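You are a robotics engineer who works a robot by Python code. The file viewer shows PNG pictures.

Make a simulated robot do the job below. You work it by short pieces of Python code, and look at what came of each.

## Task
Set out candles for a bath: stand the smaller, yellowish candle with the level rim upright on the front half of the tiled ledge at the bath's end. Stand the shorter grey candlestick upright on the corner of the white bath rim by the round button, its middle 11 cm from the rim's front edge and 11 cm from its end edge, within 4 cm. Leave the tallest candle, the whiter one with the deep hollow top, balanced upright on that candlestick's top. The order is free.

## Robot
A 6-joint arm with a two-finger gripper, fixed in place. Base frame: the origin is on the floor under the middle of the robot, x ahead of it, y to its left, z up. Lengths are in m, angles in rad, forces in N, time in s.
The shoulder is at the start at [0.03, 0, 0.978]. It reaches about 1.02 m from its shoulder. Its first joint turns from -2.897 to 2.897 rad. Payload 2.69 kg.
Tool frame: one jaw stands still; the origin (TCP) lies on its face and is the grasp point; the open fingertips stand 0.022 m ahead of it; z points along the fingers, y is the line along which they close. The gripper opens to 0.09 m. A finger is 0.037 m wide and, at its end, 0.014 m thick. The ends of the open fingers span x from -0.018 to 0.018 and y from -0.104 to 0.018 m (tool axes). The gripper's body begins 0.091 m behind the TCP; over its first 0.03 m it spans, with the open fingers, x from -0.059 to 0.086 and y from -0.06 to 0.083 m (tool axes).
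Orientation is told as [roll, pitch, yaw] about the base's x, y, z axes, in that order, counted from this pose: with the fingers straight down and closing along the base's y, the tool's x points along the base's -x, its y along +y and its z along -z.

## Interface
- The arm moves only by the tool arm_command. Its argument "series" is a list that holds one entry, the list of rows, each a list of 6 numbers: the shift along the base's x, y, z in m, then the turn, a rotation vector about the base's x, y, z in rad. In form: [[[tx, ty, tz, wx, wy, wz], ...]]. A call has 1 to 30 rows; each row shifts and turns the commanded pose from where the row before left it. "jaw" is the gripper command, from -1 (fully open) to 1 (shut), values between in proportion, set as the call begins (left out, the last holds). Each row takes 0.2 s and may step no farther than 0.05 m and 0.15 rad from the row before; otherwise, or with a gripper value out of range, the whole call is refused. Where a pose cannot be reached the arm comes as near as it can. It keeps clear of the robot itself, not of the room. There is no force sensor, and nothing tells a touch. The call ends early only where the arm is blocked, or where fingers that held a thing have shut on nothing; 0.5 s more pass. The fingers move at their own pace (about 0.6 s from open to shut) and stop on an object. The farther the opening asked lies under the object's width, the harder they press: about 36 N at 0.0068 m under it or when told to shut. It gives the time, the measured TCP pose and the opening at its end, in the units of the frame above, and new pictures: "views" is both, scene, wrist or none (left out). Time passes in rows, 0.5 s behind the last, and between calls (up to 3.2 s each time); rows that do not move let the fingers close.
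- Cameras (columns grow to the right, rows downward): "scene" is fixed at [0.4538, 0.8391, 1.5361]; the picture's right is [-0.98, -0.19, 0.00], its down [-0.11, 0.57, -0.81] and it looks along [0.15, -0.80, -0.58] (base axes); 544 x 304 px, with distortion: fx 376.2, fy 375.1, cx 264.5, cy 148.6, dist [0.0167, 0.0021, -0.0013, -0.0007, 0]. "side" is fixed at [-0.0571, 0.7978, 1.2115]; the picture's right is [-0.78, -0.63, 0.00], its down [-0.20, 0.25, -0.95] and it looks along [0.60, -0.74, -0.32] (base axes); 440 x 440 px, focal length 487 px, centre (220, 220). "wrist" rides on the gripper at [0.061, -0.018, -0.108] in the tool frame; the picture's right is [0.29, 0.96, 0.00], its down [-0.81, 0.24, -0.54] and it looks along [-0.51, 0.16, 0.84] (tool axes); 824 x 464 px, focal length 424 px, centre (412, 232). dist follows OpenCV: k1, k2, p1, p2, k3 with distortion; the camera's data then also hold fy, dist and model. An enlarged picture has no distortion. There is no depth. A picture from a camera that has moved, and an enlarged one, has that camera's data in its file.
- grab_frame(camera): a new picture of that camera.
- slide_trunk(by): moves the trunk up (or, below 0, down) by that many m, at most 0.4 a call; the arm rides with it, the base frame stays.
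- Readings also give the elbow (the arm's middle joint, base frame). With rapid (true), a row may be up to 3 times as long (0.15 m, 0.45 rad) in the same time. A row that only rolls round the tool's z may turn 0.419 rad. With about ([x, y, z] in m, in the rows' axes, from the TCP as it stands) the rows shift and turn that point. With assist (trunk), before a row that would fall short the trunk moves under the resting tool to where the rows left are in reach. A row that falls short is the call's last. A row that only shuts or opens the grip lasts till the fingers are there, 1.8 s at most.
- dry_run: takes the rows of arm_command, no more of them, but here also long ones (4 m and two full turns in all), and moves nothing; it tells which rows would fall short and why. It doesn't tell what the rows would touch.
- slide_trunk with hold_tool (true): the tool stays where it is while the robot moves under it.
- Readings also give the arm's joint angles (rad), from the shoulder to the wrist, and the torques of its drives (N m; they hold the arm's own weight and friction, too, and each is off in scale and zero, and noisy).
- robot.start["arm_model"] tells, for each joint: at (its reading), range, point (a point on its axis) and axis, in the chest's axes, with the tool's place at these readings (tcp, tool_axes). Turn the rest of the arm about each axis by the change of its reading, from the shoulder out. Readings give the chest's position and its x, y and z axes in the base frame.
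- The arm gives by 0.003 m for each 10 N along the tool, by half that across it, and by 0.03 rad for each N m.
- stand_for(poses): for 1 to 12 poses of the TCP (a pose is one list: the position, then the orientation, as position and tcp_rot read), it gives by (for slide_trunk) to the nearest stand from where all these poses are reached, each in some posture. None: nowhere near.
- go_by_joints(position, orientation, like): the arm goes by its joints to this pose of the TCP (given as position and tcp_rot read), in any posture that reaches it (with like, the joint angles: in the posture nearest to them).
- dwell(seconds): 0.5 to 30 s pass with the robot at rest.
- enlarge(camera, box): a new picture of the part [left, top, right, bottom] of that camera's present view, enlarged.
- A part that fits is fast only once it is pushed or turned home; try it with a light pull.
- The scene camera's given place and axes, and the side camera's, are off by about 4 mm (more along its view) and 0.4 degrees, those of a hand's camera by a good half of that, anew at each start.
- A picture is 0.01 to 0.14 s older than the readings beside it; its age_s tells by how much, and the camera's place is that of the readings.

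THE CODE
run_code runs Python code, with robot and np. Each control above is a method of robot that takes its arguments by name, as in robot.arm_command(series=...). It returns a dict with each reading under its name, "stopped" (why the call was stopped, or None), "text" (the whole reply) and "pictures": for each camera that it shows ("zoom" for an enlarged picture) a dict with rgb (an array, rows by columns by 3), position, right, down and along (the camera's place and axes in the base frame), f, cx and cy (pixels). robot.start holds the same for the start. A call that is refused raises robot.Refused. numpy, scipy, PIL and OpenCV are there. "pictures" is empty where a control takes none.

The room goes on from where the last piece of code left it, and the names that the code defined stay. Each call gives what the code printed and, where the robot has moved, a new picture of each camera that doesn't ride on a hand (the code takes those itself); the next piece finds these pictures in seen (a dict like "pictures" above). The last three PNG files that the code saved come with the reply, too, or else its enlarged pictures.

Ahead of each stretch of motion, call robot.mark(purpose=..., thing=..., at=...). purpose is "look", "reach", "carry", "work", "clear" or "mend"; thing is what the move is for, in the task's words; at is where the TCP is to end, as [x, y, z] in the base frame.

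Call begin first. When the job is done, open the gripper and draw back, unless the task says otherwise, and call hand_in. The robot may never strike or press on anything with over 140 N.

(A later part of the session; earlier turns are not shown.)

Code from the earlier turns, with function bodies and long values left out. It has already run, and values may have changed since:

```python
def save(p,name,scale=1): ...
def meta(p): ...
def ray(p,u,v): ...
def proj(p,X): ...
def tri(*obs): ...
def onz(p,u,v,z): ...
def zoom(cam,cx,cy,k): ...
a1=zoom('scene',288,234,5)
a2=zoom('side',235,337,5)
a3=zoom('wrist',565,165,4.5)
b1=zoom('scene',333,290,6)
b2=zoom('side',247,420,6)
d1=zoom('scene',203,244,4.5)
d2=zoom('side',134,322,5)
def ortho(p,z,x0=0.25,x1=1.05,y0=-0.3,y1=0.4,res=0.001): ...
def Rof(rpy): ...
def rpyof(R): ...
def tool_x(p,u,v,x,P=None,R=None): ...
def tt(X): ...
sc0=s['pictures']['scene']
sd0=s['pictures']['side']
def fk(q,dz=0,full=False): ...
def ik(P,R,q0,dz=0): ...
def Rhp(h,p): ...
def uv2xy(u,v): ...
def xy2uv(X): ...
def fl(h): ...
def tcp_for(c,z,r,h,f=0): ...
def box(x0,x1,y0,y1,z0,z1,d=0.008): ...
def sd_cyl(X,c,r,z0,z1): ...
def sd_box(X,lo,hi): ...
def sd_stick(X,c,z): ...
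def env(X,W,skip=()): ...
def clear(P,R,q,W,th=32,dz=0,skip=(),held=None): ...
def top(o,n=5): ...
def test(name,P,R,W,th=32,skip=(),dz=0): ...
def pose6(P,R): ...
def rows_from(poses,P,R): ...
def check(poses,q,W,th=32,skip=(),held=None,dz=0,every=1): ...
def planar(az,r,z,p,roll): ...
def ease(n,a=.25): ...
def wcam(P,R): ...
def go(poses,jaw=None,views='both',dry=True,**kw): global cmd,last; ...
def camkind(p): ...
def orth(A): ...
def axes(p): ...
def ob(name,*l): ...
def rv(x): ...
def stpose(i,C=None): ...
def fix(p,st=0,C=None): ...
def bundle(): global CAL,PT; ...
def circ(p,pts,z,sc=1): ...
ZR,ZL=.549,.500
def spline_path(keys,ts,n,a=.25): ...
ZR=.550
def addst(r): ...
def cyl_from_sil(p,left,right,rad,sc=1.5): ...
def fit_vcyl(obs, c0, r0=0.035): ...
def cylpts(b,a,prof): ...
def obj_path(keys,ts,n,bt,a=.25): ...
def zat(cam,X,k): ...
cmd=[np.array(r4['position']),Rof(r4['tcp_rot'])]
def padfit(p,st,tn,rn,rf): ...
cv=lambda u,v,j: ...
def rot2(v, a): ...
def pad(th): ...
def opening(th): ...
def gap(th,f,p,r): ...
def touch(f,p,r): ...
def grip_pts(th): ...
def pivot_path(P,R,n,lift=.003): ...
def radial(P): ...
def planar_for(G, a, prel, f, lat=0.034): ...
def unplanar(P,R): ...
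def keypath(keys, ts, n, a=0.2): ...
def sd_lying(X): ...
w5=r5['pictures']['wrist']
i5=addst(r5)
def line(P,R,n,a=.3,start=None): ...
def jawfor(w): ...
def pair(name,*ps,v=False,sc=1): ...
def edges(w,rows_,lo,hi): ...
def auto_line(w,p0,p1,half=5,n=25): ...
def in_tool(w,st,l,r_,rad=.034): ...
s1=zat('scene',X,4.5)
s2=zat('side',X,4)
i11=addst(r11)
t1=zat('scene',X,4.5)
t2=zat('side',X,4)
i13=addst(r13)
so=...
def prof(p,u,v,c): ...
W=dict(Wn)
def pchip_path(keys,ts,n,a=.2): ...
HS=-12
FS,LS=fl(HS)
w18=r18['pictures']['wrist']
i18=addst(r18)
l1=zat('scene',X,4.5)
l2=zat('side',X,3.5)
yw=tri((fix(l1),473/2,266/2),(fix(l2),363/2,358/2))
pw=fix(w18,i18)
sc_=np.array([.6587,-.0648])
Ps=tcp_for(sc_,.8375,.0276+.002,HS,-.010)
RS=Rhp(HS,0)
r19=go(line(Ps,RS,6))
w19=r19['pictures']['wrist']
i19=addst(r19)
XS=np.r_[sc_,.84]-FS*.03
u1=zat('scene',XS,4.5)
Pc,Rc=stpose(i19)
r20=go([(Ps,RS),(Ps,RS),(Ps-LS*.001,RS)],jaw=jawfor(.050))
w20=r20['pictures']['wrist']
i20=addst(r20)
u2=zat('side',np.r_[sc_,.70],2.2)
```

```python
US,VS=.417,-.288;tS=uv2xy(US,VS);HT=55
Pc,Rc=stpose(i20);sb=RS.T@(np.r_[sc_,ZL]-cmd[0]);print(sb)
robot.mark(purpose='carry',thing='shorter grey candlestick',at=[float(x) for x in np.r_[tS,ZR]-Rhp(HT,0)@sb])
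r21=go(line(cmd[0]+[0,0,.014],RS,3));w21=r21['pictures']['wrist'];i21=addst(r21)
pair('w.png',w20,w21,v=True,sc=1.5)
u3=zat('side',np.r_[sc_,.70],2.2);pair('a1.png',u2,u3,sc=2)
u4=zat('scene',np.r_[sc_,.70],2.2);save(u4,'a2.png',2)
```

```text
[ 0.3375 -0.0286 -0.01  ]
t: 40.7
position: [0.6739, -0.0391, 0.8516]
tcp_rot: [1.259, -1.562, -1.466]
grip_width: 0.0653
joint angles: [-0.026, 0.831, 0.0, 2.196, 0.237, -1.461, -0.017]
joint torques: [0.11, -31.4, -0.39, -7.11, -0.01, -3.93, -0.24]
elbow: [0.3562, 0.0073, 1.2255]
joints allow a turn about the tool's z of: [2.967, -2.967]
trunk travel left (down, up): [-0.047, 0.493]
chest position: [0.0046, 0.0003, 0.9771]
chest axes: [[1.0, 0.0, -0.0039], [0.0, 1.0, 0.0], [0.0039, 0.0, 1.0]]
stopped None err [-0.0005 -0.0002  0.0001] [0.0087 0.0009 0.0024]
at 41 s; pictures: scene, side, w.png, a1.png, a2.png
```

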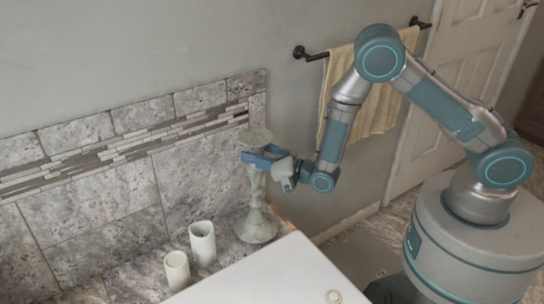

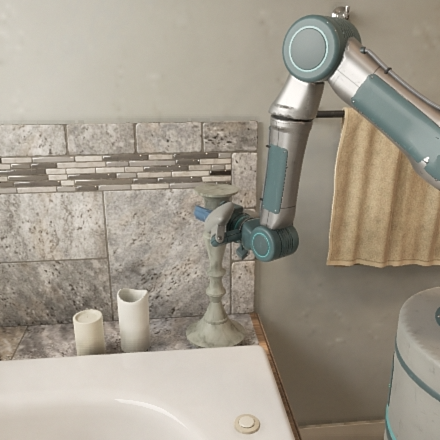

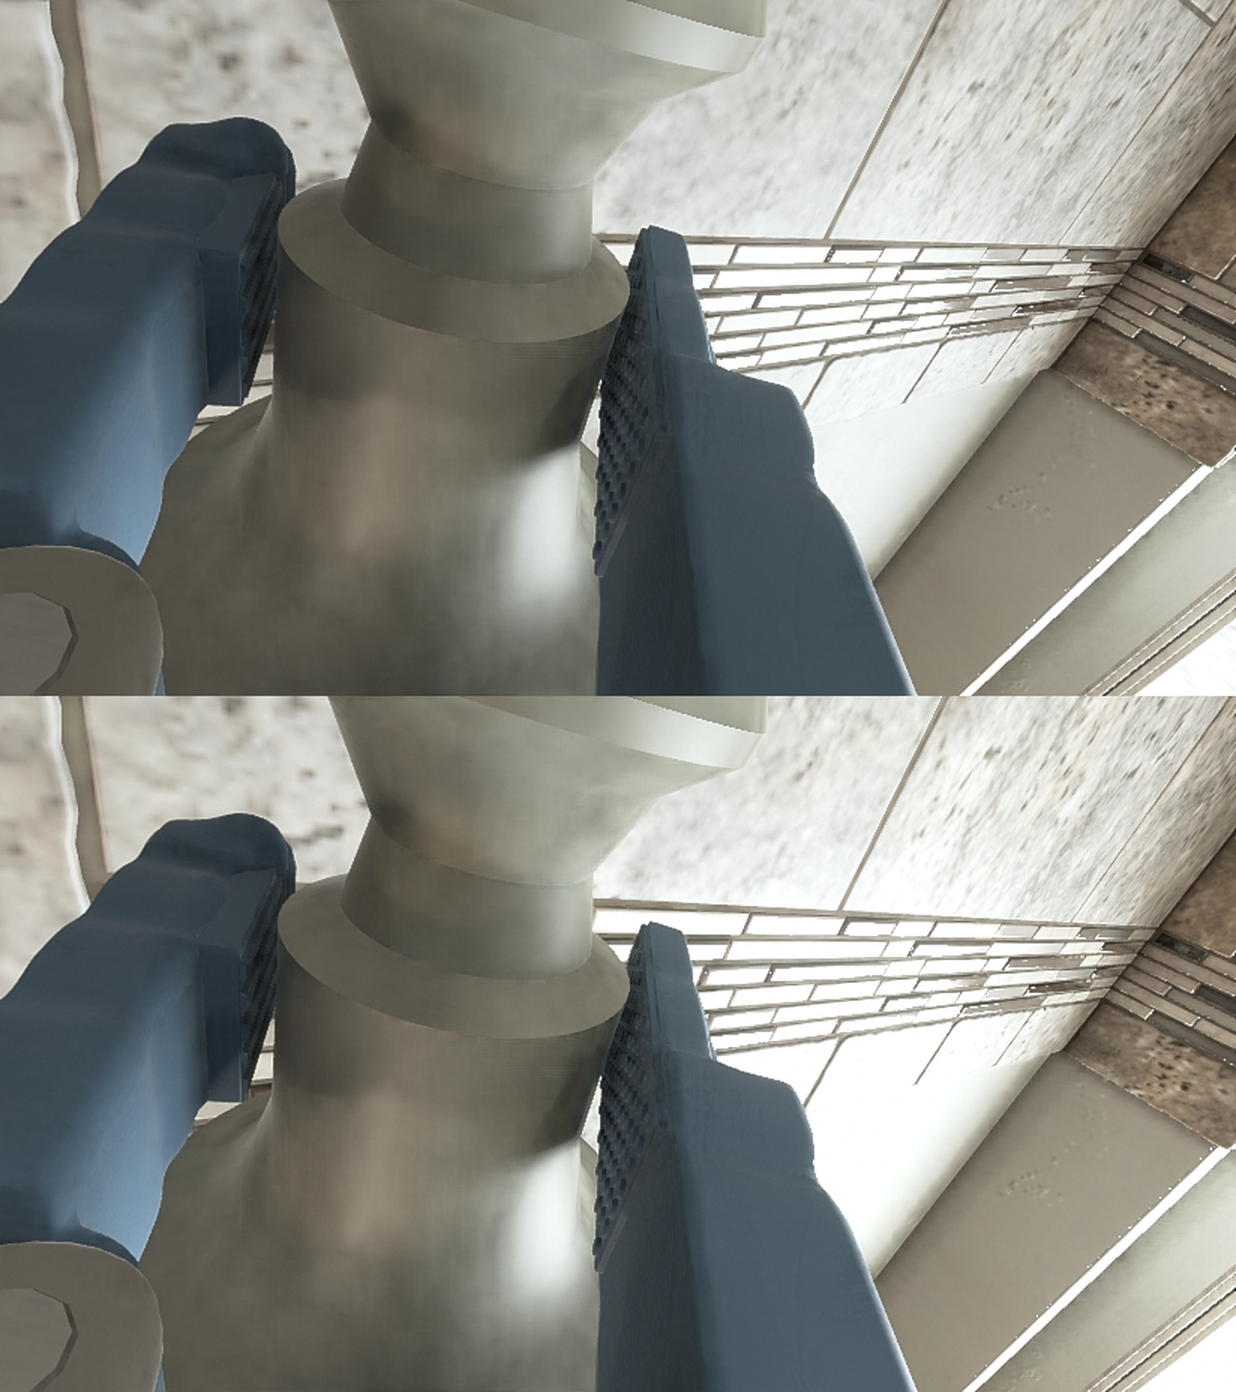

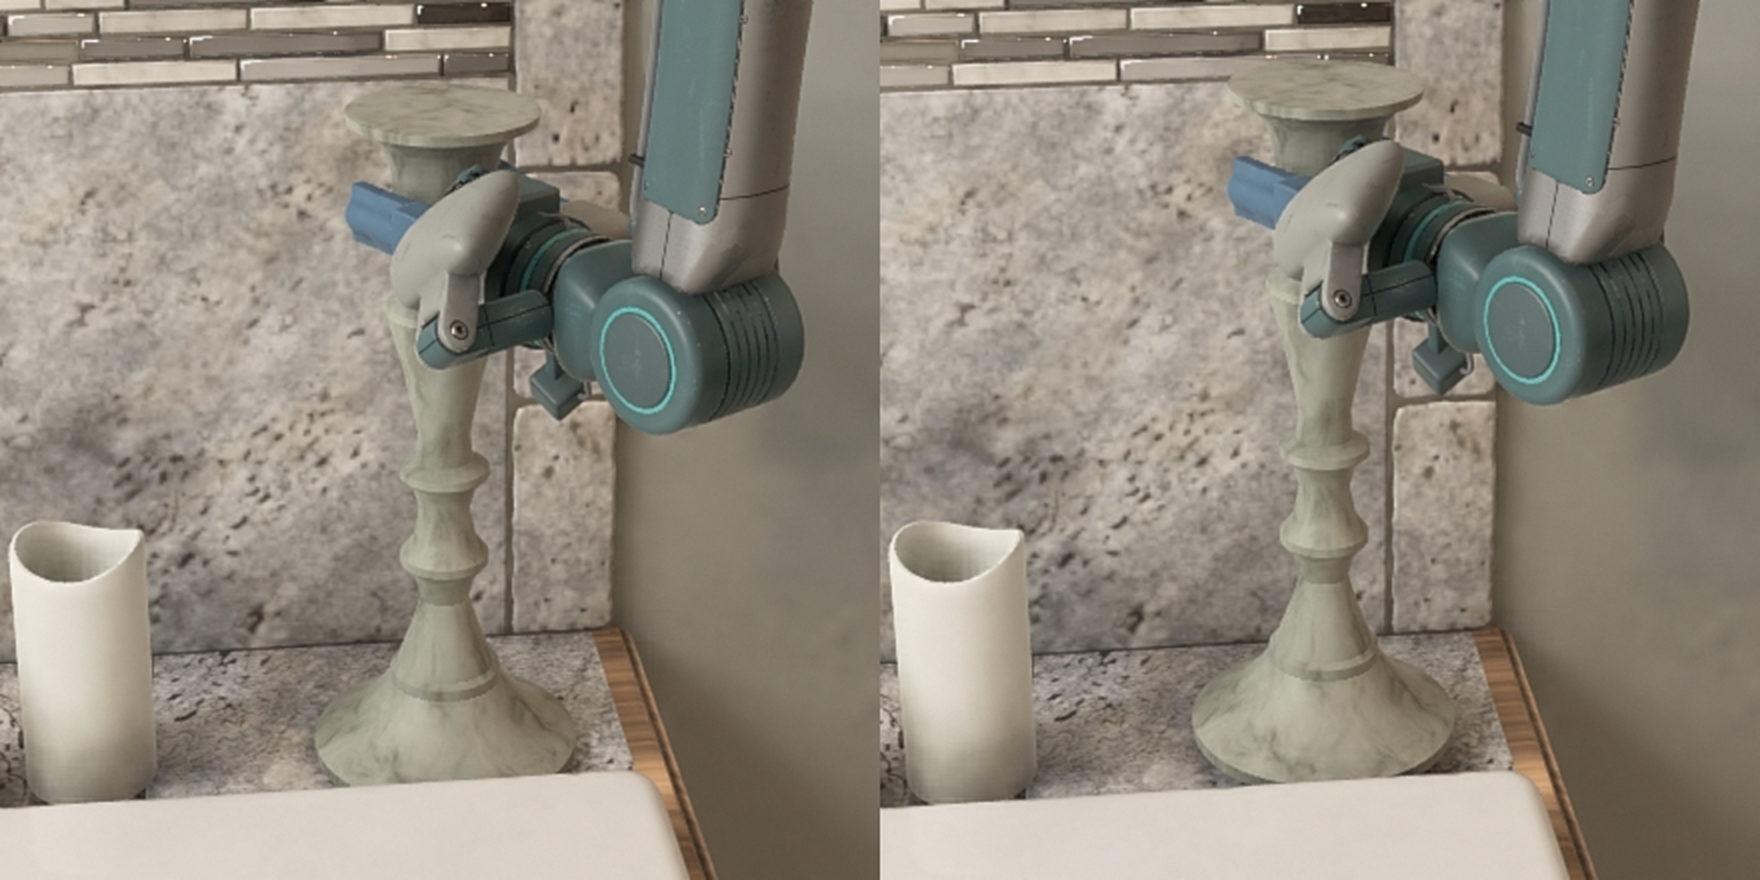

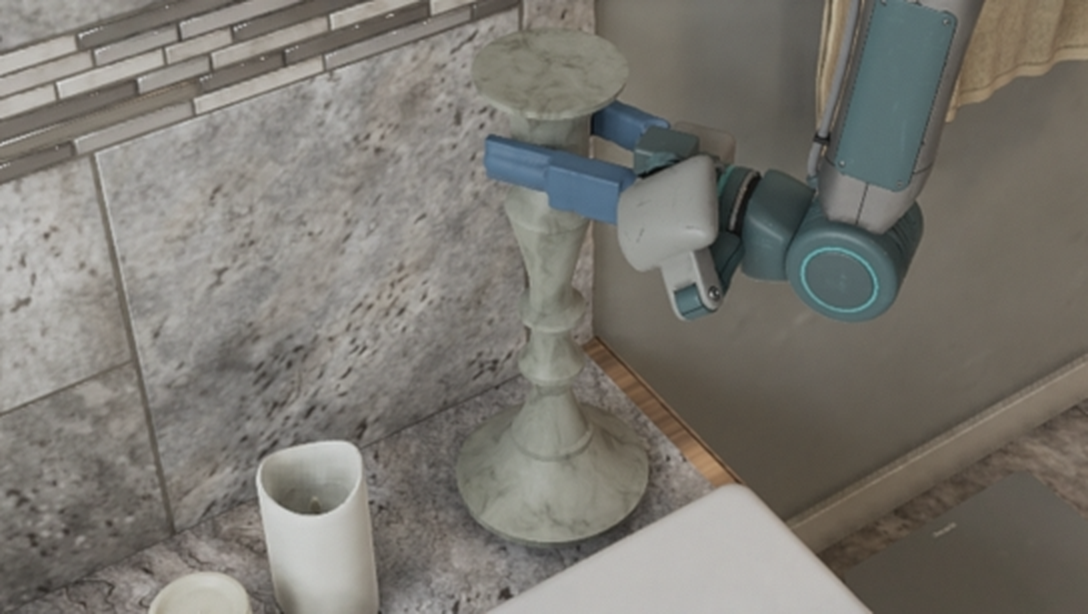

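```python
sb=np.array([.3375,-.030,-.010])
heldS=cylpts(sb,np.array([-1.,0,0]),[(.078,0),(.04,0),(.078,.008),(.06,.025),(.035,.06),(.033,.28),(.054,.395)])
b0=cmd[0]+cmd[1]@sb;u0,v0=xy2uv(b0);print(u0,v0,b0)
path8=obj_path([[u0,v0,b0[2],HS,0],[u0,v0+.002,ZR+.014,HS+9,0],[u0,v0+.04,ZR+.03,12,0],[US+.001,-.36,ZR+.03,42,0],[US,VS-.008,ZR+.022,HT-2,0],[US,VS,ZR+.009,HT,0]],[0,.2,.37,.7,.92,1],17,sb,.2)
Wc={k:v for k,v in W.items() if k!='stick'}
check(path8,r21['joint angles'],Wc,15,held=heldS)
print(robot.dry_run(series=[rows_from(path8,*cmd)])['text'],np.linalg.norm(np.array(rows_from(path8,*cmd))[:,3:],axis=1).max())
```

```text
0.41877657855156686 -0.512354250837488 [ 0.65840892 -0.06616941  0.514     ]
0 [ 0.674 -0.039  0.857] [-0.02  0.83  2.19  0.23 -1.45 -0.03] 0.0 [('held-ledge', 0.019), ('held-rim', 0.022), ('held-wall', 0.038)]
1 [ 0.674 -0.038  0.868] [-0.01  0.8   2.2   0.2  -1.43 -0.03] 0.0 [('held-rim', 0.022), ('held-ledge', 0.031), ('held-wall', 0.038)]
2 [ 0.672 -0.037  0.884] [ 0.01  0.75  2.22  0.13 -1.41 -0.02] 0.0 [('held-rim', 0.022), ('held-wall', 0.038), ('held-ledge', 0.047)]
3 [ 0.669 -0.036  0.899] [ 0.05  0.71  2.24  0.03 -1.38 -0.  ] 0.0 [('held-rim', 0.024), ('held-wall', 0.039), ('held-ledge', 0.061)]
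4 [ 0.662 -0.03   0.909] [ 0.09  0.68  2.27 -0.1  -1.38  0.02] 0.0 [('held-rim', 0.025), ('held-wall', 0.046), ('held-ledge', 0.071)]
5 [ 0.646 -0.016  0.916] [ 0.12  0.65  2.31 -0.26 -1.39  0.05] 0.0 [('held-rim', 0.028), ('held-wall', 0.064), ('held-ledge', 0.078)]
6 [ 0.628 -0.002  0.918] [ 0.16  0.64  2.34 -0.41 -1.42  0.07] 0.0 [('held-rim', 0.03), ('held-ledge', 0.08), ('held-wall', 0.084)]
7 [0.608 0.014 0.918] [ 0.2   0.63  2.37 -0.57 -1.45  0.08] 0.0 [('held-rim', 0.03), ('held-ledge', 0.08), ('held-white', 0.104)]
8 [0.586 0.032 0.918] [ 0.23  0.62  2.39 -0.72 -1.47  0.09] 0.0 [('held-rim', 0.03), ('held-ledge', 0.08), ('held-white', 0.113)]
9 [0.564 0.049 0.918] [ 0.25  0.62  2.41 -0.86 -1.5   0.09] 0.0 [('held-rim', 0.03), ('held-ledge', 0.08), ('held-white', 0.124)]
10 [0.543 0.065 0.918] [ 0.26  0.62  2.42 -0.97 -1.51  0.09] 0.0 [('held-rim', 0.03), ('held-ledge', 0.08), ('held-white', 0.136)]
11 [0.525 0.08  0.917] [ 0.26  0.61  2.44 -1.05 -1.53  0.08] 0.0 [('held-rim', 0.03), ('held-ledge', 0.08), ('held-white', 0.149)]
12 [0.506 0.096 0.915] [ 0.25  0.62  2.46 -1.11 -1.54  0.06] 0.0 [('held-rim', 0.027), ('held-ledge', 0.077), ('held-white', 0.164)]
13 [0.491 0.108 0.911] [ 0.25  0.62  2.48 -1.15 -1.55  0.04] 0.0 [('held-rim', 0.024), ('held-ledge', 0.074), ('held-white', 0.177)]
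14 [0.483 0.114 0.906] [ 0.24  0.64  2.48 -1.18 -1.56  0.03] 0.0 [('held-rim', 0.019), ('held-ledge', 0.069), ('held-white', 0.183)]
15 [0.481 0.116 0.9  ] [ 0.24  0.66  2.47 -1.2  -1.57  0.01] 0.0 [('held-rim', 0.012), ('held-ledge', 0.062), ('held-white', 0.186)]
16 [0.48  0.117 0.897] [ 0.24  0.67  2.47 -1.2  -1.57  0.  ] 0.0 [('held-rim', 0.009), ('held-ledge', 0.059), ('held-white', 0.186)]
every row is in reach 0.12313539093716858
at 41 s; pictures: scene, side
```

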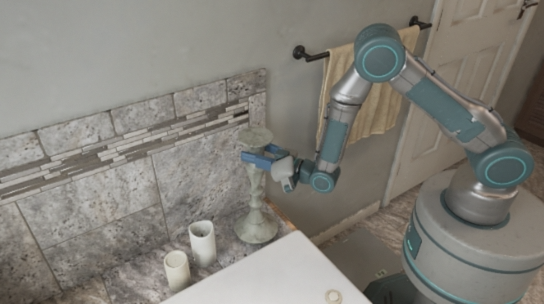

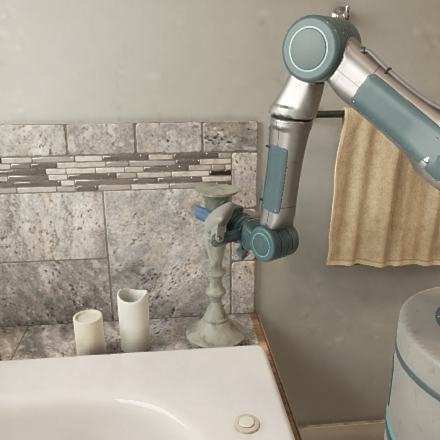

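```python
r22=go(path8);w22=r22['pictures']['wrist'];i22=addst(r22)
pair('w.png',w21,w22,v=True,sc=1)
u5=zat('side',np.r_[tS,.74],1.7);save(u5,'a1.png',2)
u6=zat('scene',np.r_[tS,.72],1.9);save(u6,'a2.png',2)
```

```text
t: 44.6
position: [0.4797, 0.1162, 0.8967]
tcp_rot: [1.024, -1.563, -0.065]
grip_width: 0.0653
joint angles: [0.248, 0.661, 0.0, 2.478, -1.208, -1.567, 0.005]
joint torques: [0.53, -24.55, -0.19, -3.84, 0.3, -4.02, -0.32]
elbow: [0.3028, -0.0684, 1.2735]
joints allow a turn about the tool's z of: [2.967, -2.967]
trunk travel left (down, up): [-0.047, 0.493]
chest position: [0.0033, -0.0002, 0.9777]
chest axes: [[1.0, 0.0, -0.0032], [0.0, 1.0, 0.0003], [0.0032, -0.0003, 1.0]]
stopped None err [ 0.     -0.0004  0.0002] [ 0.0005  0.0078 -0.0009]
at 45 s; pictures: scene, side, w.png, a1.png, a2.png
```

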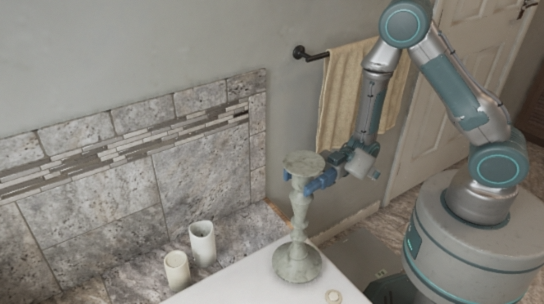

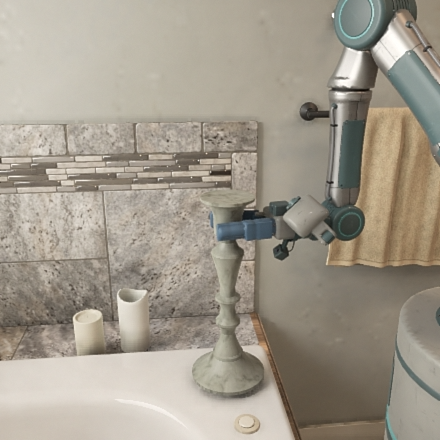

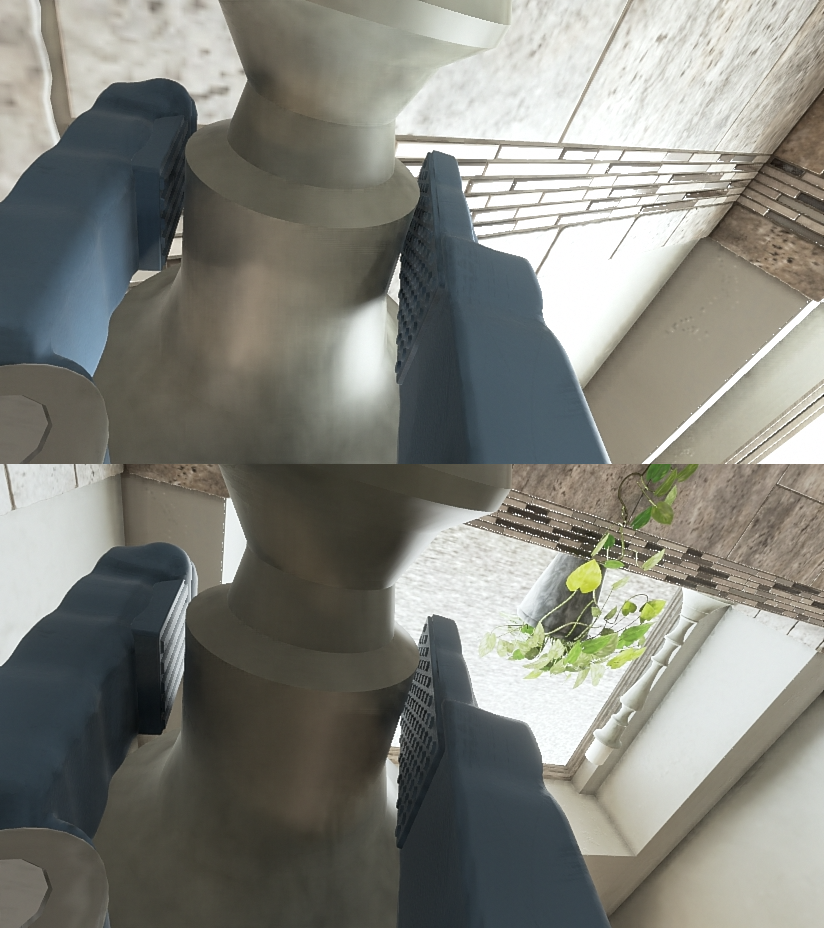

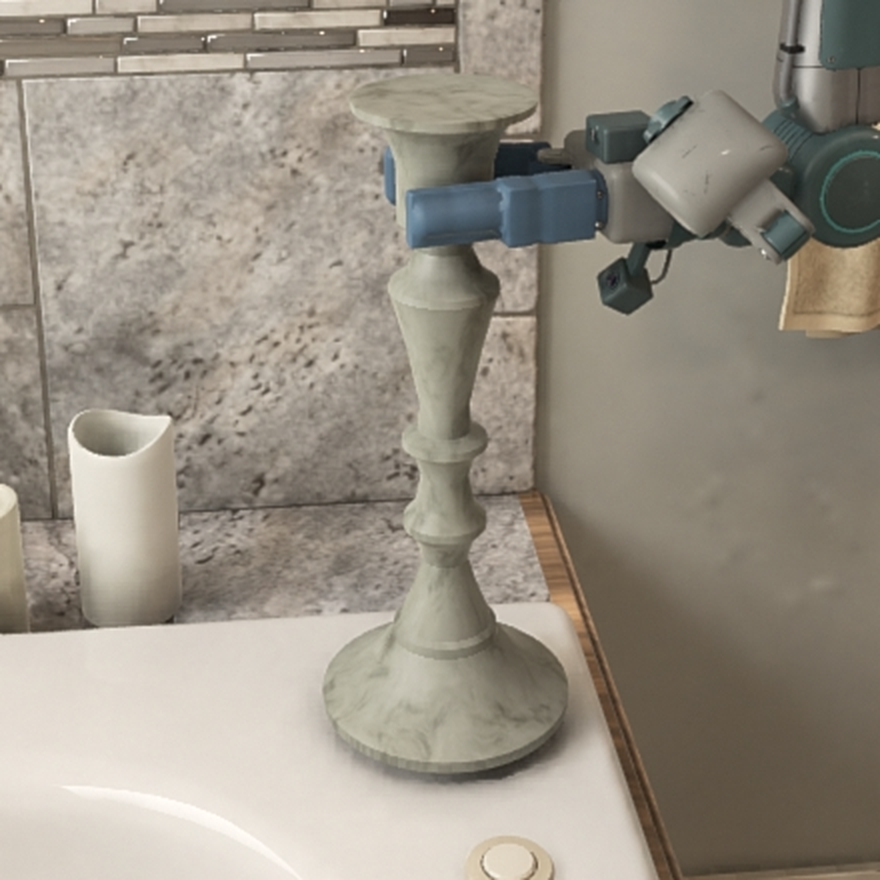

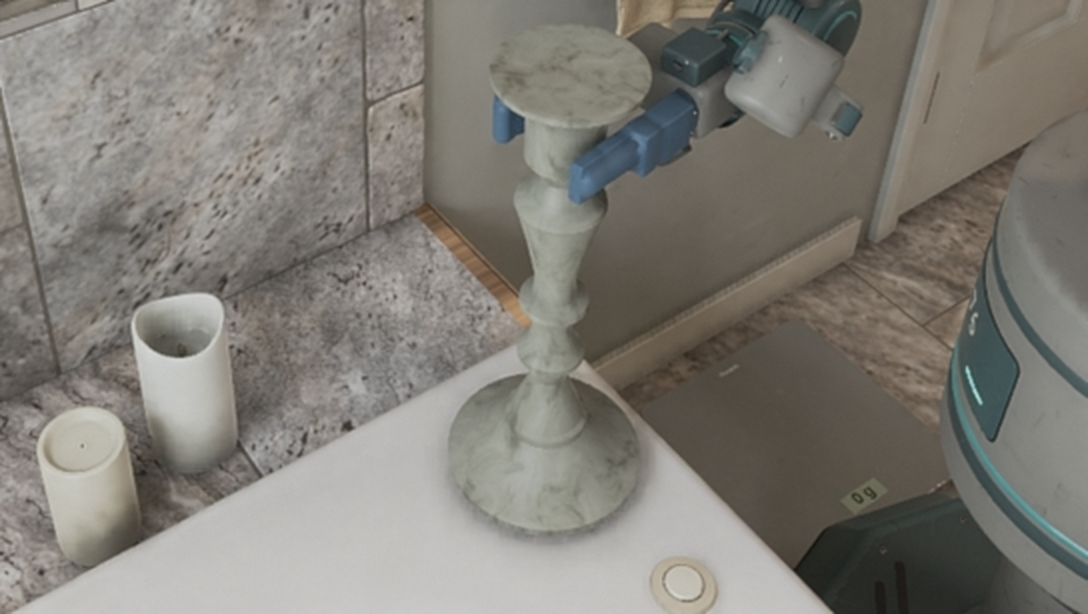

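```python
bc=tri((fix(u5),445/2,688/2),(fix(u6),544/2,450/2));tc=tri((fix(u5),443/2,98/2),(fix(u6),571/2,72/2));print(bc,xy2uv(bc[0]),tc,xy2uv(tc[0]))
assert np.linalg.norm(bc[0][:2]-tS)<.01
RT=cmd[1];FT,LT=fl(HT);Pd_=cmd[0]-[0,0,.0095]
r23=go(line(Pd_,RT,4),views='none')
```

```text
(array([0.4955, 0.0941, 0.5651]), [0.0003, 0.0003]) [ 0.41691016 -0.28383266] (array([0.4994, 0.0926, 0.9546]), [0.0004, 0.0004]) [ 0.41860721 -0.28765104]
t: 45.9
position: [0.4798, 0.1162, 0.8881]
tcp_rot: [-0.217, -1.568, 1.178]
grip_width: 0.0653
joint angles: [0.246, 0.693, 0.0, 2.471, -1.206, -1.58, -0.026]
joint torques: [0.41, -24.29, -0.28, -3.37, 0.19, -3.05, -0.13]
elbow: [0.3136, -0.0745, 1.2637]
joints allow a turn about the tool's z of: [2.967, -2.967]
trunk travel left (down, up): [-0.047, 0.493]
chest position: [0.0031, -0.0001, 0.9778]
chest axes: [[1.0, 0.0, -0.003], [0.0, 1.0, 0.0002], [0.003, -0.0002, 1.0]]
stopped None err [ 0.0001 -0.0004  0.0011] [-0.0026  0.0011  0.0011]
at 46 s; pictures: scene, side
```

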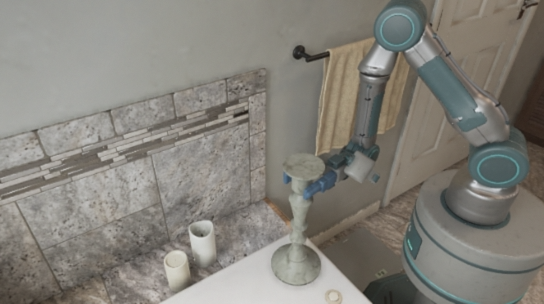

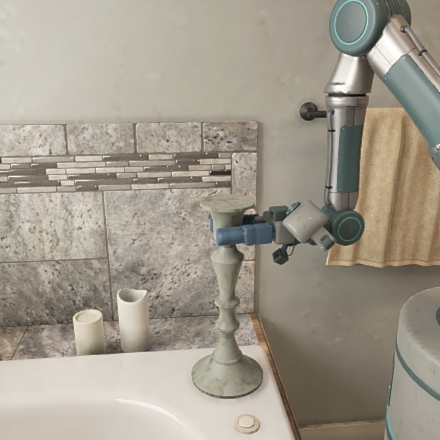

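```python
W['stick']=[np.array([.497,.0935]),ZR]
_gp=grip_pts
def grip_pts(th):
    g=_gp(th);g['bulge']=np.vstack([box(-.075,.01,.02,.095,-.165,-.1,.012),box(-.025,.025,.03,.11,-.19,-.14,.012)]);return g
def sd_stick(X,c,z):
    return np.min([sd_cyl(X,c,r,z+a,z+b) for r,a,b in((.079,0,.02),(.06,.02,.04),(.04,.04,.075),(.028,.075,.24),(.033,.24,.29),(.031,.29,.36),(.042,.36,.385),(.054,.385,.396))],0)
_clear=clear
def clear(P,R,q,W,th=32,dz=0,skip=(),held=None):
    out=_clear(P,R,q,W,th,dz,skip,held);_,_,J=fk(q,dz,True)
    ax=np.cross(J[5]-J[4],R[:,2]);ax/=np.linalg.norm(ax)+1e-9
    X=cylpts(J[5],ax,[(.048,h) for h in(-.06,0,.06)])
    for e,d in env(X,W,skip).items(): out['housing-'+e]=round(float(d.min()),3)
    return out
HW=57;PW=2;FW,LW=fl(HW);wc=W['white'][0]
Pw=tcp_for(wc,ZL+.103,.0377+.003,HW,-.005);Pwpre=Pw-FW*.075;print(xy2uv(cmd[0]),xy2uv(Pwpre),xy2uv(Pw))
def uvk(u,v,z,h,p): return [*uv2xy(u,v),z,h,p]
Po=cmd[0]+LT*.007;uo,vo=xy2uv(Po)
path9=pchip_path([uvk(uo,vo,Po[2],HT,0),uvk(.385,-.258,.886,62,0),uvk(.338,-.295,.875,66,0),uvk(.352,-.375,.835,54,0),uvk(.42,-.44,.74,49,1),uvk(.50,-.475,.635,54,PW),[*Pwpre,HW,PW]],[0,.12,.26,.44,.66,.88,1],21,.15)
check(path9+line(Pw,Rhp(HW,PW),3,start=path9[-1]),r23['joint angles'],W,32)
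print(robot.dry_run(series=[rows_from([(Po,RT)]+path9+[(Pw,Rhp(HW,PW))],*cmd)])['text'],np.linalg.norm(np.array(rows_from(path9,*cmd))[:,:3],axis=1).max())
```

```text
[ 0.42163863 -0.25671929] [ 0.55387762 -0.47643547] [ 0.62723869 -0.4608421 ]
0 [0.471 0.118 0.887] [ 0.25  0.7   2.47 -1.23 -1.58 -0.03] 0.0 [('fixed-stick', 0.004), ('moving-stick', 0.006), ('body-stick', 0.031)]
1 [0.465 0.111 0.887] [ 0.28  0.7   2.46 -1.3  -1.58 -0.02] 0.0 [('fixed-stick', 0.005), ('moving-stick', 0.009), ('body-stick', 0.039)]
2 [0.458 0.099 0.886] [ 0.34  0.7   2.44 -1.39 -1.57 -0.  ] 0.0 [('fixed-stick', 0.005), ('moving-stick', 0.012), ('body-stick', 0.052)]
3 [0.453 0.08  0.885] [ 0.4   0.71  2.41 -1.49 -1.57  0.02] 0.0 [('fixed-stick', 0.004), ('moving-stick', 0.022), ('body-stick', 0.069)]
4 [0.449 0.055 0.881] [ 0.46  0.73  2.36 -1.6  -1.57  0.05] 0.0 [('fixed-stick', 0.01), ('moving-stick', 0.04), ('body-stick', 0.092)]
5 [0.448 0.032 0.876] [ 0.52  0.75  2.32 -1.67 -1.58  0.07] 0.0 [('fixed-stick', 0.022), ('moving-stick', 0.059), ('housing-towel', 0.093)]
6 [0.456 0.013 0.868] [ 0.56  0.78  2.29 -1.67 -1.58  0.07] 0.0 [('fixed-stick', 0.035), ('housing-towel', 0.081), ('moving-stick', 0.083)]
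7 [ 0.478 -0.004  0.856] [ 0.57  0.82  2.25 -1.61 -1.57  0.07] 0.0 [('fixed-stick', 0.04), ('housing-towel', 0.074), ('wrist-towel', 0.089)]
8 [ 0.505 -0.015  0.841] [ 0.55  0.86  2.21 -1.52 -1.57  0.07] 0.0 [('fixed-stick', 0.048), ('housing-towel', 0.068), ('wrist-towel', 0.081)]
9 [ 0.528 -0.016  0.824] [ 0.53  0.91  2.16 -1.45 -1.56  0.07] 0.0 [('fixed-stick', 0.053), ('housing-towel', 0.061), ('body-towel', 0.073)]
10 [ 0.551 -0.016  0.802] [ 0.49  0.97  2.1  -1.39 -1.55  0.07] 0.0 [('housing-towel', 0.053), ('body-towel', 0.063), ('wrist-towel', 0.063)]
11 [ 0.575 -0.015  0.777] [ 0.47  1.04  2.02 -1.34 -1.54  0.08] 0.0 [('housing-towel', 0.042), ('wrist-towel', 0.052), ('fore-towel', 0.052)]
12 [ 0.599 -0.015  0.751] [ 0.44  1.11  1.93 -1.3  -1.53  0.1 ] 0.0 [('housing-towel', 0.029), ('wrist-towel', 0.039), ('fore-towel', 0.039)]
13 [ 0.62  -0.013  0.725] [ 0.42  1.18  1.84 -1.28 -1.51  0.12] 0.0 [('housing-towel', 0.014), ('wrist-towel', 0.025), ('fore-towel', 0.025)]
14 [ 0.641 -0.007  0.697] [ 0.39  1.25  1.72 -1.28 -1.5   0.16] 0.0 [('housing-towel', -0.003), ('wrist-towel', 0.011), ('fore-towel', 0.011)]
15 [0.661 0.002 0.669] [ 0.36  1.33  1.6  -1.28 -1.48  0.2 ] 0.0 [('housing-towel', -0.008), ('wrist-towel', 0.005), ('fore-towel', 0.005)]
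16 [0.681 0.013 0.644] [ 0.34  1.41  1.48 -1.29 -1.46  0.25] 0.0 [('wrist-towel', 0.012), ('fore-towel', 0.012), ('housing-towel', 0.016)]
17 [0.699 0.025 0.626] [ 0.31  1.47  1.36 -1.29 -1.44  0.3 ] 0.0 [('fore-towel', 0.027), ('wrist-towel', 0.031), ('housing-wall', 0.038)]
18 [0.715 0.039 0.613] [ 0.28  1.52  1.26 -1.28 -1.43  0.34] 0.0 [('cam-ledge', 0.027), ('housing-wall', 0.031), ('cam2-ledge', 0.038)]
19 [0.725 0.05  0.606] [ 0.26  1.55  1.2  -1.28 -1.42  0.37] 0.0 [('cam-ledge', 0.02), ('housing-wall', 0.028), ('fixed-white', 0.03)]
20 [0.729 0.055 0.603] [ 0.25  1.56  1.18 -1.28 -1.41  0.38] 0.0 [('cam-ledge', 0.017), ('fixed-white', 0.024), ('housing-wall', 0.027)]
21 [0.74  0.072 0.603] [ 0.22  1.57  1.14 -1.25 -1.39  0.4 ] 0.0 [('fixed-white', 0.011), ('cam-ledge', 0.017), ('moving-white', 0.028)]
22 [0.758 0.1   0.603] [ 0.16  1.6   1.08 -1.21 -1.36  0.43] 0.0 [('fixed-white', 0.003), ('moving-white', 0.009), ('cam-ledge', 0.017)]
23 [0.769 0.118 0.603] [ 0.13  1.61  1.04 -1.19 -1.33  0.46] 0.0 [('moving-white', -0.001), ('fixed-white', 0.003), ('cam-ledge', 0.017)]
every row is in reach 0.035666602515737875
at 46 s; pictures: scene, side
```

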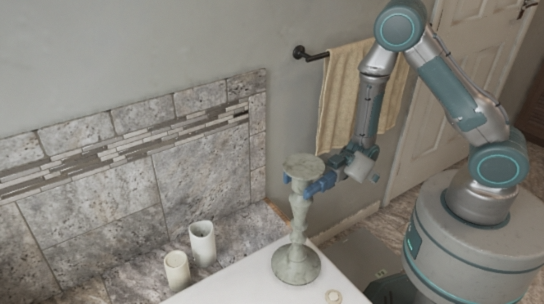

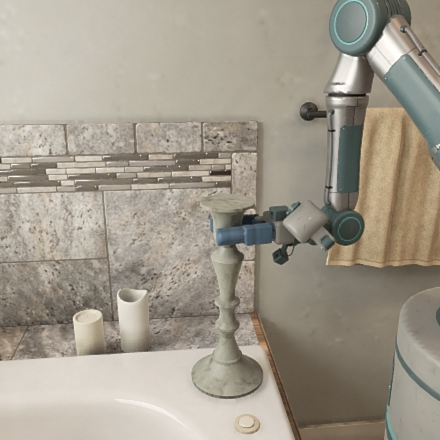

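```python
_env=env
def env(X,W,skip=()):
    d=_env(X,W,skip);d['towel']=np.minimum(sd_box(X,[-.5,-.64,.66],[.14,-.545,1.11]),sd_box(X,[-.5,-.64,1.04],[.205,-.555,1.11]));return d
HW=56;FW,LW=fl(HW);RW=Rhp(HW,PW)
Pw=tcp_for(wc,ZL+.103,.0377+.002,HW,-.005);Pwpre=Pw-FW*.07+LW*.004
Po=cmd[0]+LT*.009;uo,vo=xy2uv(Po)
path9=pchip_path([uvk(uo,vo,Po[2],HT,0),uvk(.382,-.251,.886,61,0),uvk(.333,-.288,.875,64,0),uvk(.352,-.372,.835,50,0),uvk(.43,-.445,.74,42,1),uvk(.51,-.475,.635,51,PW),[*Pwpre,HW,PW]],[0,.12,.26,.44,.66,.88,1],20,.15)
check(path9+line(Pw,RW,3,start=path9[-1]),r23['joint angles'],W,32)
q,_=ik(Pw,RW,[.13,1.6,0,1.04,-1.2,-1.3,.46]);print(top(clear(Pw,RW,q,W),12))
print(robot.dry_run(series=[rows_from([(Po,RT)]+path9+[(Pw,RW)],*cmd)])['text'],np.linalg.norm(np.array(rows_from(path9,*cmd))[:,:3],axis=1).max())
```

```text
0 [0.468 0.119 0.887] [ 0.25  0.7   2.48 -1.22 -1.58 -0.04] 0.0 [('moving-stick', 0.004), ('fixed-stick', 0.005), ('body-stick', 0.032)]
1 [0.46  0.113 0.887] [ 0.28  0.7   2.48 -1.29 -1.58 -0.04] 0.0 [('fixed-stick', 0.005), ('moving-stick', 0.006), ('body-stick', 0.041)]
2 [0.45  0.099 0.886] [ 0.34  0.7   2.47 -1.39 -1.58 -0.03] 0.0 [('fixed-stick', 0.005), ('moving-stick', 0.008), ('body-stick', 0.056)]
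3 [0.444 0.078 0.885] [ 0.41  0.71  2.44 -1.49 -1.57 -0.01] 0.0 [('fixed-stick', 0.007), ('moving-stick', 0.02), ('body-stick', 0.075)]
4 [0.44  0.051 0.88 ] [ 0.49  0.73  2.4  -1.6  -1.57  0.02] 0.0 [('fixed-stick', 0.015), ('moving-stick', 0.042), ('body-stick', 0.101)]
5 [0.44  0.028 0.874] [ 0.55  0.75  2.36 -1.66 -1.57  0.03] 0.0 [('fixed-stick', 0.03), ('moving-stick', 0.064), ('housing-towel', 0.105)]
6 [0.456 0.008 0.864] [ 0.57  0.79  2.32 -1.62 -1.57  0.03] 0.0 [('fixed-stick', 0.04), ('moving-stick', 0.093), ('housing-towel', 0.096)]
7 [ 0.484 -0.008  0.85 ] [ 0.57  0.83  2.29 -1.51 -1.57  0.03] 0.0 [('fixed-stick', 0.041), ('housing-towel', 0.091), ('wrist-towel', 0.103)]
8 [ 0.513 -0.014  0.834] [ 0.53  0.87  2.24 -1.4  -1.57  0.02] 0.0 [('fixed-stick', 0.048), ('housing-towel', 0.088), ('wrist-towel', 0.097)]
9 [ 0.541 -0.014  0.814] [ 0.49  0.93  2.19 -1.31 -1.56  0.02] 0.0 [('fixed-stick', 0.058), ('housing-towel', 0.083), ('wrist-towel', 0.09)]
10 [ 0.57  -0.013  0.788] [ 0.45  1.    2.12 -1.22 -1.55  0.02] 0.0 [('housing-towel', 0.075), ('fixed-stick', 0.076), ('wrist-towel', 0.081)]
11 [ 0.599 -0.012  0.761] [ 0.41  1.07  2.03 -1.16 -1.54  0.04] 0.0 [('housing-towel', 0.064), ('wrist-towel', 0.074), ('fore-towel', 0.074)]
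12 [ 0.624 -0.01   0.734] [ 0.39  1.14  1.93 -1.12 -1.52  0.06] 0.0 [('housing-towel', 0.051), ('bulge-stick', 0.067), ('wrist-towel', 0.068)]
13 [ 0.646 -0.005  0.706] [ 0.36  1.22  1.81 -1.13 -1.5   0.1 ] 0.0 [('housing-towel', 0.042), ('moving-wall', 0.062), ('wrist-towel', 0.063)]
14 [0.666 0.005 0.676] [ 0.34  1.31  1.67 -1.16 -1.47  0.15] 0.0 [('housing-towel', 0.052), ('moving-wall', 0.054), ('wrist-towel', 0.066)]
15 [0.685 0.017 0.649] [ 0.32  1.39  1.53 -1.19 -1.45  0.21] 0.0 [('moving-wall', 0.049), ('cam-ledge', 0.063), ('bulge-stick', 0.065)]
16 [0.703 0.03  0.628] [ 0.29  1.46  1.4  -1.22 -1.43  0.26] 0.0 [('cam-ledge', 0.042), ('moving-wall', 0.046), ('bulge-stick', 0.05)]
17 [0.717 0.045 0.614] [ 0.26  1.51  1.3  -1.23 -1.42  0.31] 0.0 [('cam-ledge', 0.028), ('fixed-white', 0.038), ('bulge-stick', 0.038)]
18 [0.725 0.057 0.606] [ 0.24  1.54  1.23 -1.24 -1.41  0.35] 0.0 [('cam-ledge', 0.02), ('fixed-white', 0.027), ('cam2-ledge', 0.031)]
19 [0.728 0.062 0.603] [ 0.23  1.56  1.2  -1.25 -1.41  0.36] 0.0 [('cam-ledge', 0.017), ('fixed-white', 0.023), ('cam2-ledge', 0.029)]
20 [0.74  0.077 0.603] [ 0.2   1.57  1.17 -1.22 -1.39  0.38] 0.0 [('fixed-white', 0.01), ('cam-ledge', 0.017), ('moving-white', 0.024)]
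21 [0.759 0.102 0.603] [ 0.16  1.59  1.1  -1.19 -1.35  0.42] 0.0 [('fixed-white', 0.003), ('moving-white', 0.008), ('cam-ledge', 0.017)]
22 [0.771 0.118 0.603] [ 0.13  1.61  1.05 -1.17 -1.33  0.44] 0.0 [('moving-white', -0.0), ('fixed-white', 0.002), ('cam-ledge', 0.017)]
[('moving-white', -0.0), ('fixed-white', 0.002), ('cam-ledge', 0.017), ('bulge-stick', 0.028), ('cam2-ledge', 0.029), ('body-rim', 0.031), ('bulge-rim', 0.033), ('housing-ledge', 0.042), ('fixed-rim', 0.044), ('housing-rim', 0.045), ('housing-wall', 0.045), ('body-white', 0.046)]
every row is in reach 0.03953661425131303
at 46 s; pictures: scene, side
```

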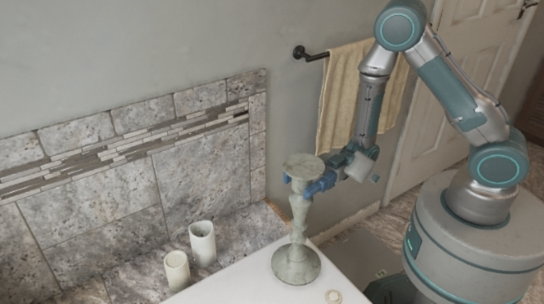

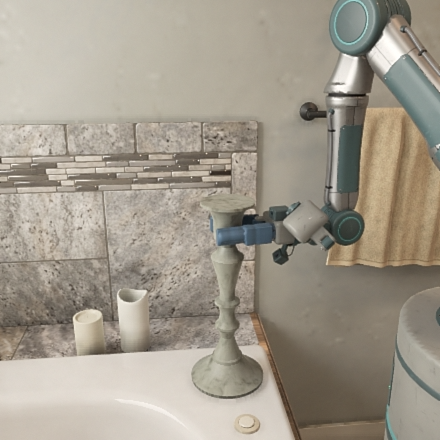

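```python
ef=tri((fix(sc0),398,27),(fix(sd0),356,16));_,_,J=fk(r23['joint angles'],full=True);a1_=-r23['joint angles'][0]
print(ef,(ef[0]-np.array([.031,0,0]))@[-np.sin(a1_),np.cos(a1_),0])
_,_,J=fk(q,full=True);ax=np.array([np.sin(q[0]),np.cos(q[0]),0]);print('elbow-stick',sd_stick(cylpts(J[3],ax,[(.068,h) for h in(0,.04,.075)]),*W['stick']).min())
robot.mark(purpose='clear',thing='shorter grey candlestick',at=[float(x) for x in Po])
r24=go([(cmd[0],RT),(cmd[0],RT),(cmd[0]+LT*.004,RT),(Po,RT)],jaw=-1);w24=r24['pictures']['wrist'];i24=addst(r24)
save(w24,'w.png',1.5)
u7=zat('scene',np.r_[tS,.90],4.5);save(u7,'a1.png',2)
```

```text
(array([ 0.3246, -0.029 ,  1.2704]), [0.0029, 0.0029]) 0.04337239939682928
elbow-stick 0.026082999702879094
t: 47.5
position: [0.4717, 0.1211, 0.888]
tcp_rot: [0.047, -1.569, 0.915]
grip_width: 0.09
joint angles: [0.239, 0.689, 0.0, 2.496, -1.197, -1.587, -0.042]
joint torques: [0.27, -21.39, -0.28, -1.89, 0.15, -1.74, 0.03]
elbow: [0.3117, -0.0682, 1.2692]
joints allow a turn about the tool's z of: [2.967, -2.967]
trunk travel left (down, up): [-0.047, 0.493]
chest position: [0.0028, -0.0002, 0.9778]
chest axes: [[1.0, -0.0001, -0.0026], [0.0001, 1.0, 0.0003], [0.0026, -0.0003, 1.0]]
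stopped None err [-0.0006 -0.0007  0.001 ] [-0.0014  0.0011  0.0021]
at 48 s; pictures: scene, side, w.png, a1.png
```

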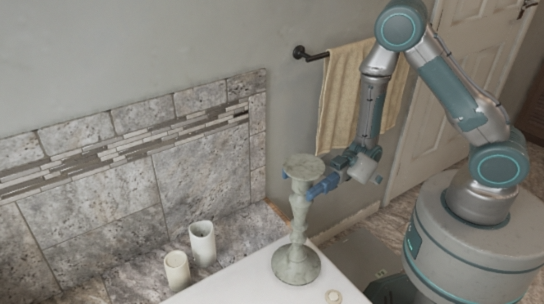

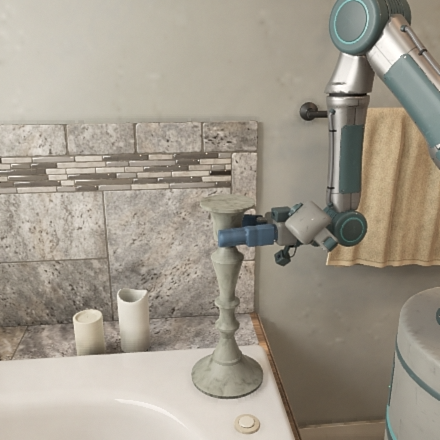

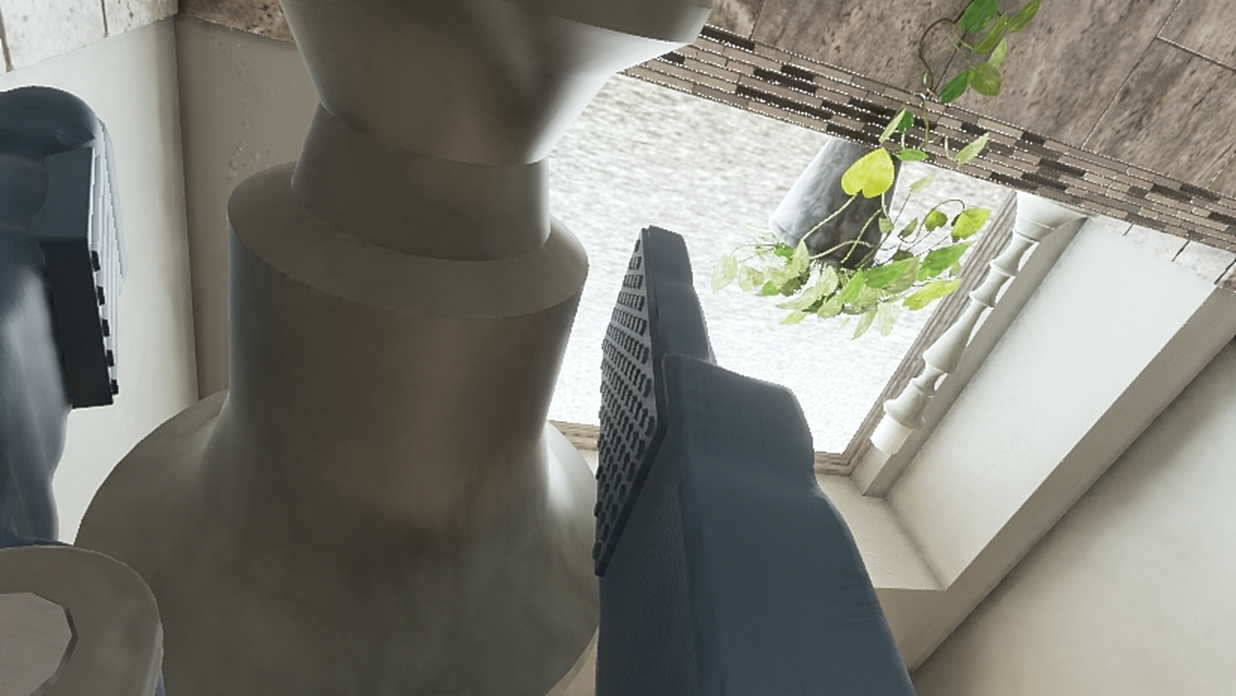

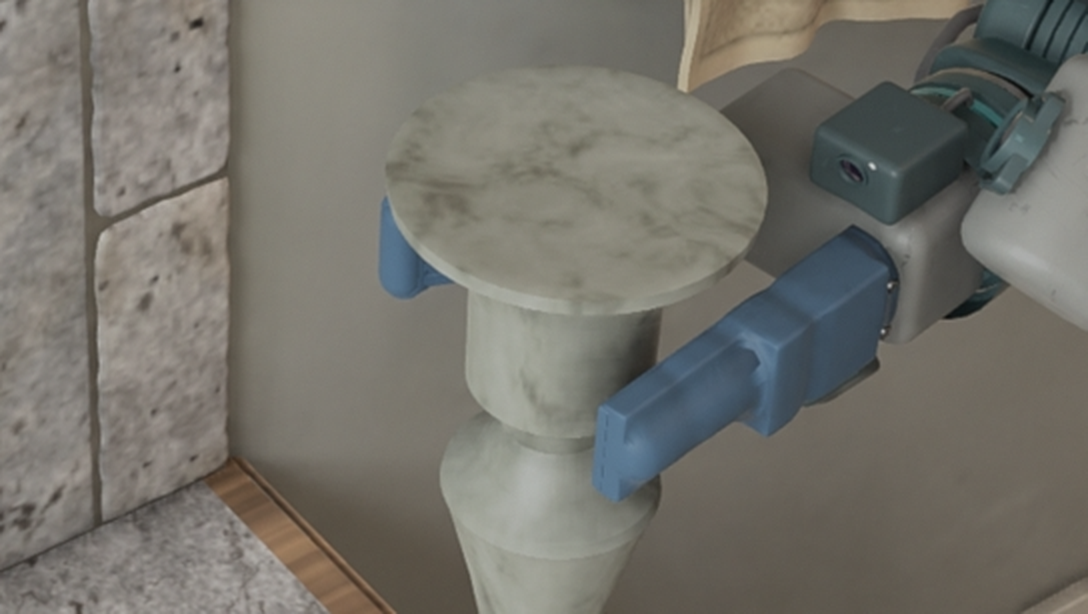

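```python
path9=pchip_path([uvk(uo,vo,Po[2],HT,0),uvk(.382,-.250,.881,60.5,0),uvk(.332,-.286,.869,64,0),uvk(.352,-.372,.83,50,0),uvk(.43,-.445,.74,42,1),uvk(.51,-.475,.635,51,PW),[*Pwpre,HW,PW]],[0,.12,.26,.44,.66,.88,1],20,.15)
check(path9[:7],r24['joint angles'],W,32)
robot.mark(purpose='reach',thing='tallest, whiter candle',at=[float(x) for x in Pw])
r25=go(path9);w25=r25['pictures']['wrist'];i25=addst(r25)
save(w25,'w.png',1.5)
u8=zat('scene',np.r_[tS,.90],4.5);save(u8,'a1.png',2)
u9=zat('side',np.r_[tS,.92],4);save(u9,'a2.png',2)
```

```text
0 [0.468 0.12  0.886] [ 0.25  0.7   2.48 -1.22 -1.59 -0.04] 0.0 [('fixed-stick', 0.005), ('moving-stick', 0.005), ('body-stick', 0.032)]
1 [0.46  0.113 0.885] [ 0.28  0.71  2.48 -1.29 -1.58 -0.04] 0.0 [('fixed-stick', 0.006), ('moving-stick', 0.007), ('body-stick', 0.041)]
2 [0.45  0.099 0.882] [ 0.34  0.71  2.47 -1.38 -1.58 -0.04] 0.0 [('fixed-stick', 0.009), ('moving-stick', 0.01), ('body-stick', 0.056)]
3 [0.443 0.079 0.879] [ 0.41  0.73  2.44 -1.49 -1.57 -0.03] 0.0 [('fixed-stick', 0.013), ('moving-stick', 0.022), ('body-stick', 0.075)]
4 [0.438 0.052 0.874] [ 0.49  0.75  2.4  -1.6  -1.57 -0.  ] 0.0 [('fixed-stick', 0.021), ('moving-stick', 0.042), ('body-stick', 0.101)]
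5 [0.438 0.029 0.868] [ 0.55  0.77  2.36 -1.66 -1.57  0.01] 0.0 [('fixed-stick', 0.035), ('moving-stick', 0.064), ('housing-towel', 0.107)]
6 [0.454 0.009 0.858] [ 0.57  0.8   2.32 -1.62 -1.57  0.02] 0.0 [('fixed-stick', 0.04), ('moving-stick', 0.094), ('housing-towel', 0.097)]
t: 51.9
position: [0.7271, 0.0597, 0.6036]
tcp_rot: [0.054, -1.541, 0.925]
grip_width: 0.09
joint angles: [0.239, 1.546, 0.0, 1.225, -1.25, -1.417, 0.349]
joint torques: [1.17, -33.81, -0.27, -5.89, 0.81, -1.63, -0.03]
elbow: [0.4245, -0.0959, 0.9506]
joints allow a turn about the tool's z of: [2.618, -3.316]
trunk travel left (down, up): [-0.047, 0.493]
chest position: [0.0042, -0.0008, 0.9772]
chest axes: [[1.0, 0.0, -0.004], [0.0, 1.0, 0.0006], [0.004, -0.0006, 1.0]]
stopped None err [-0.0011 -0.0021  0.0006] [ 0.0052 -0.0015  0.0016]
at 52 s; pictures: scene, side, w.png, a1.png, a2.png
```

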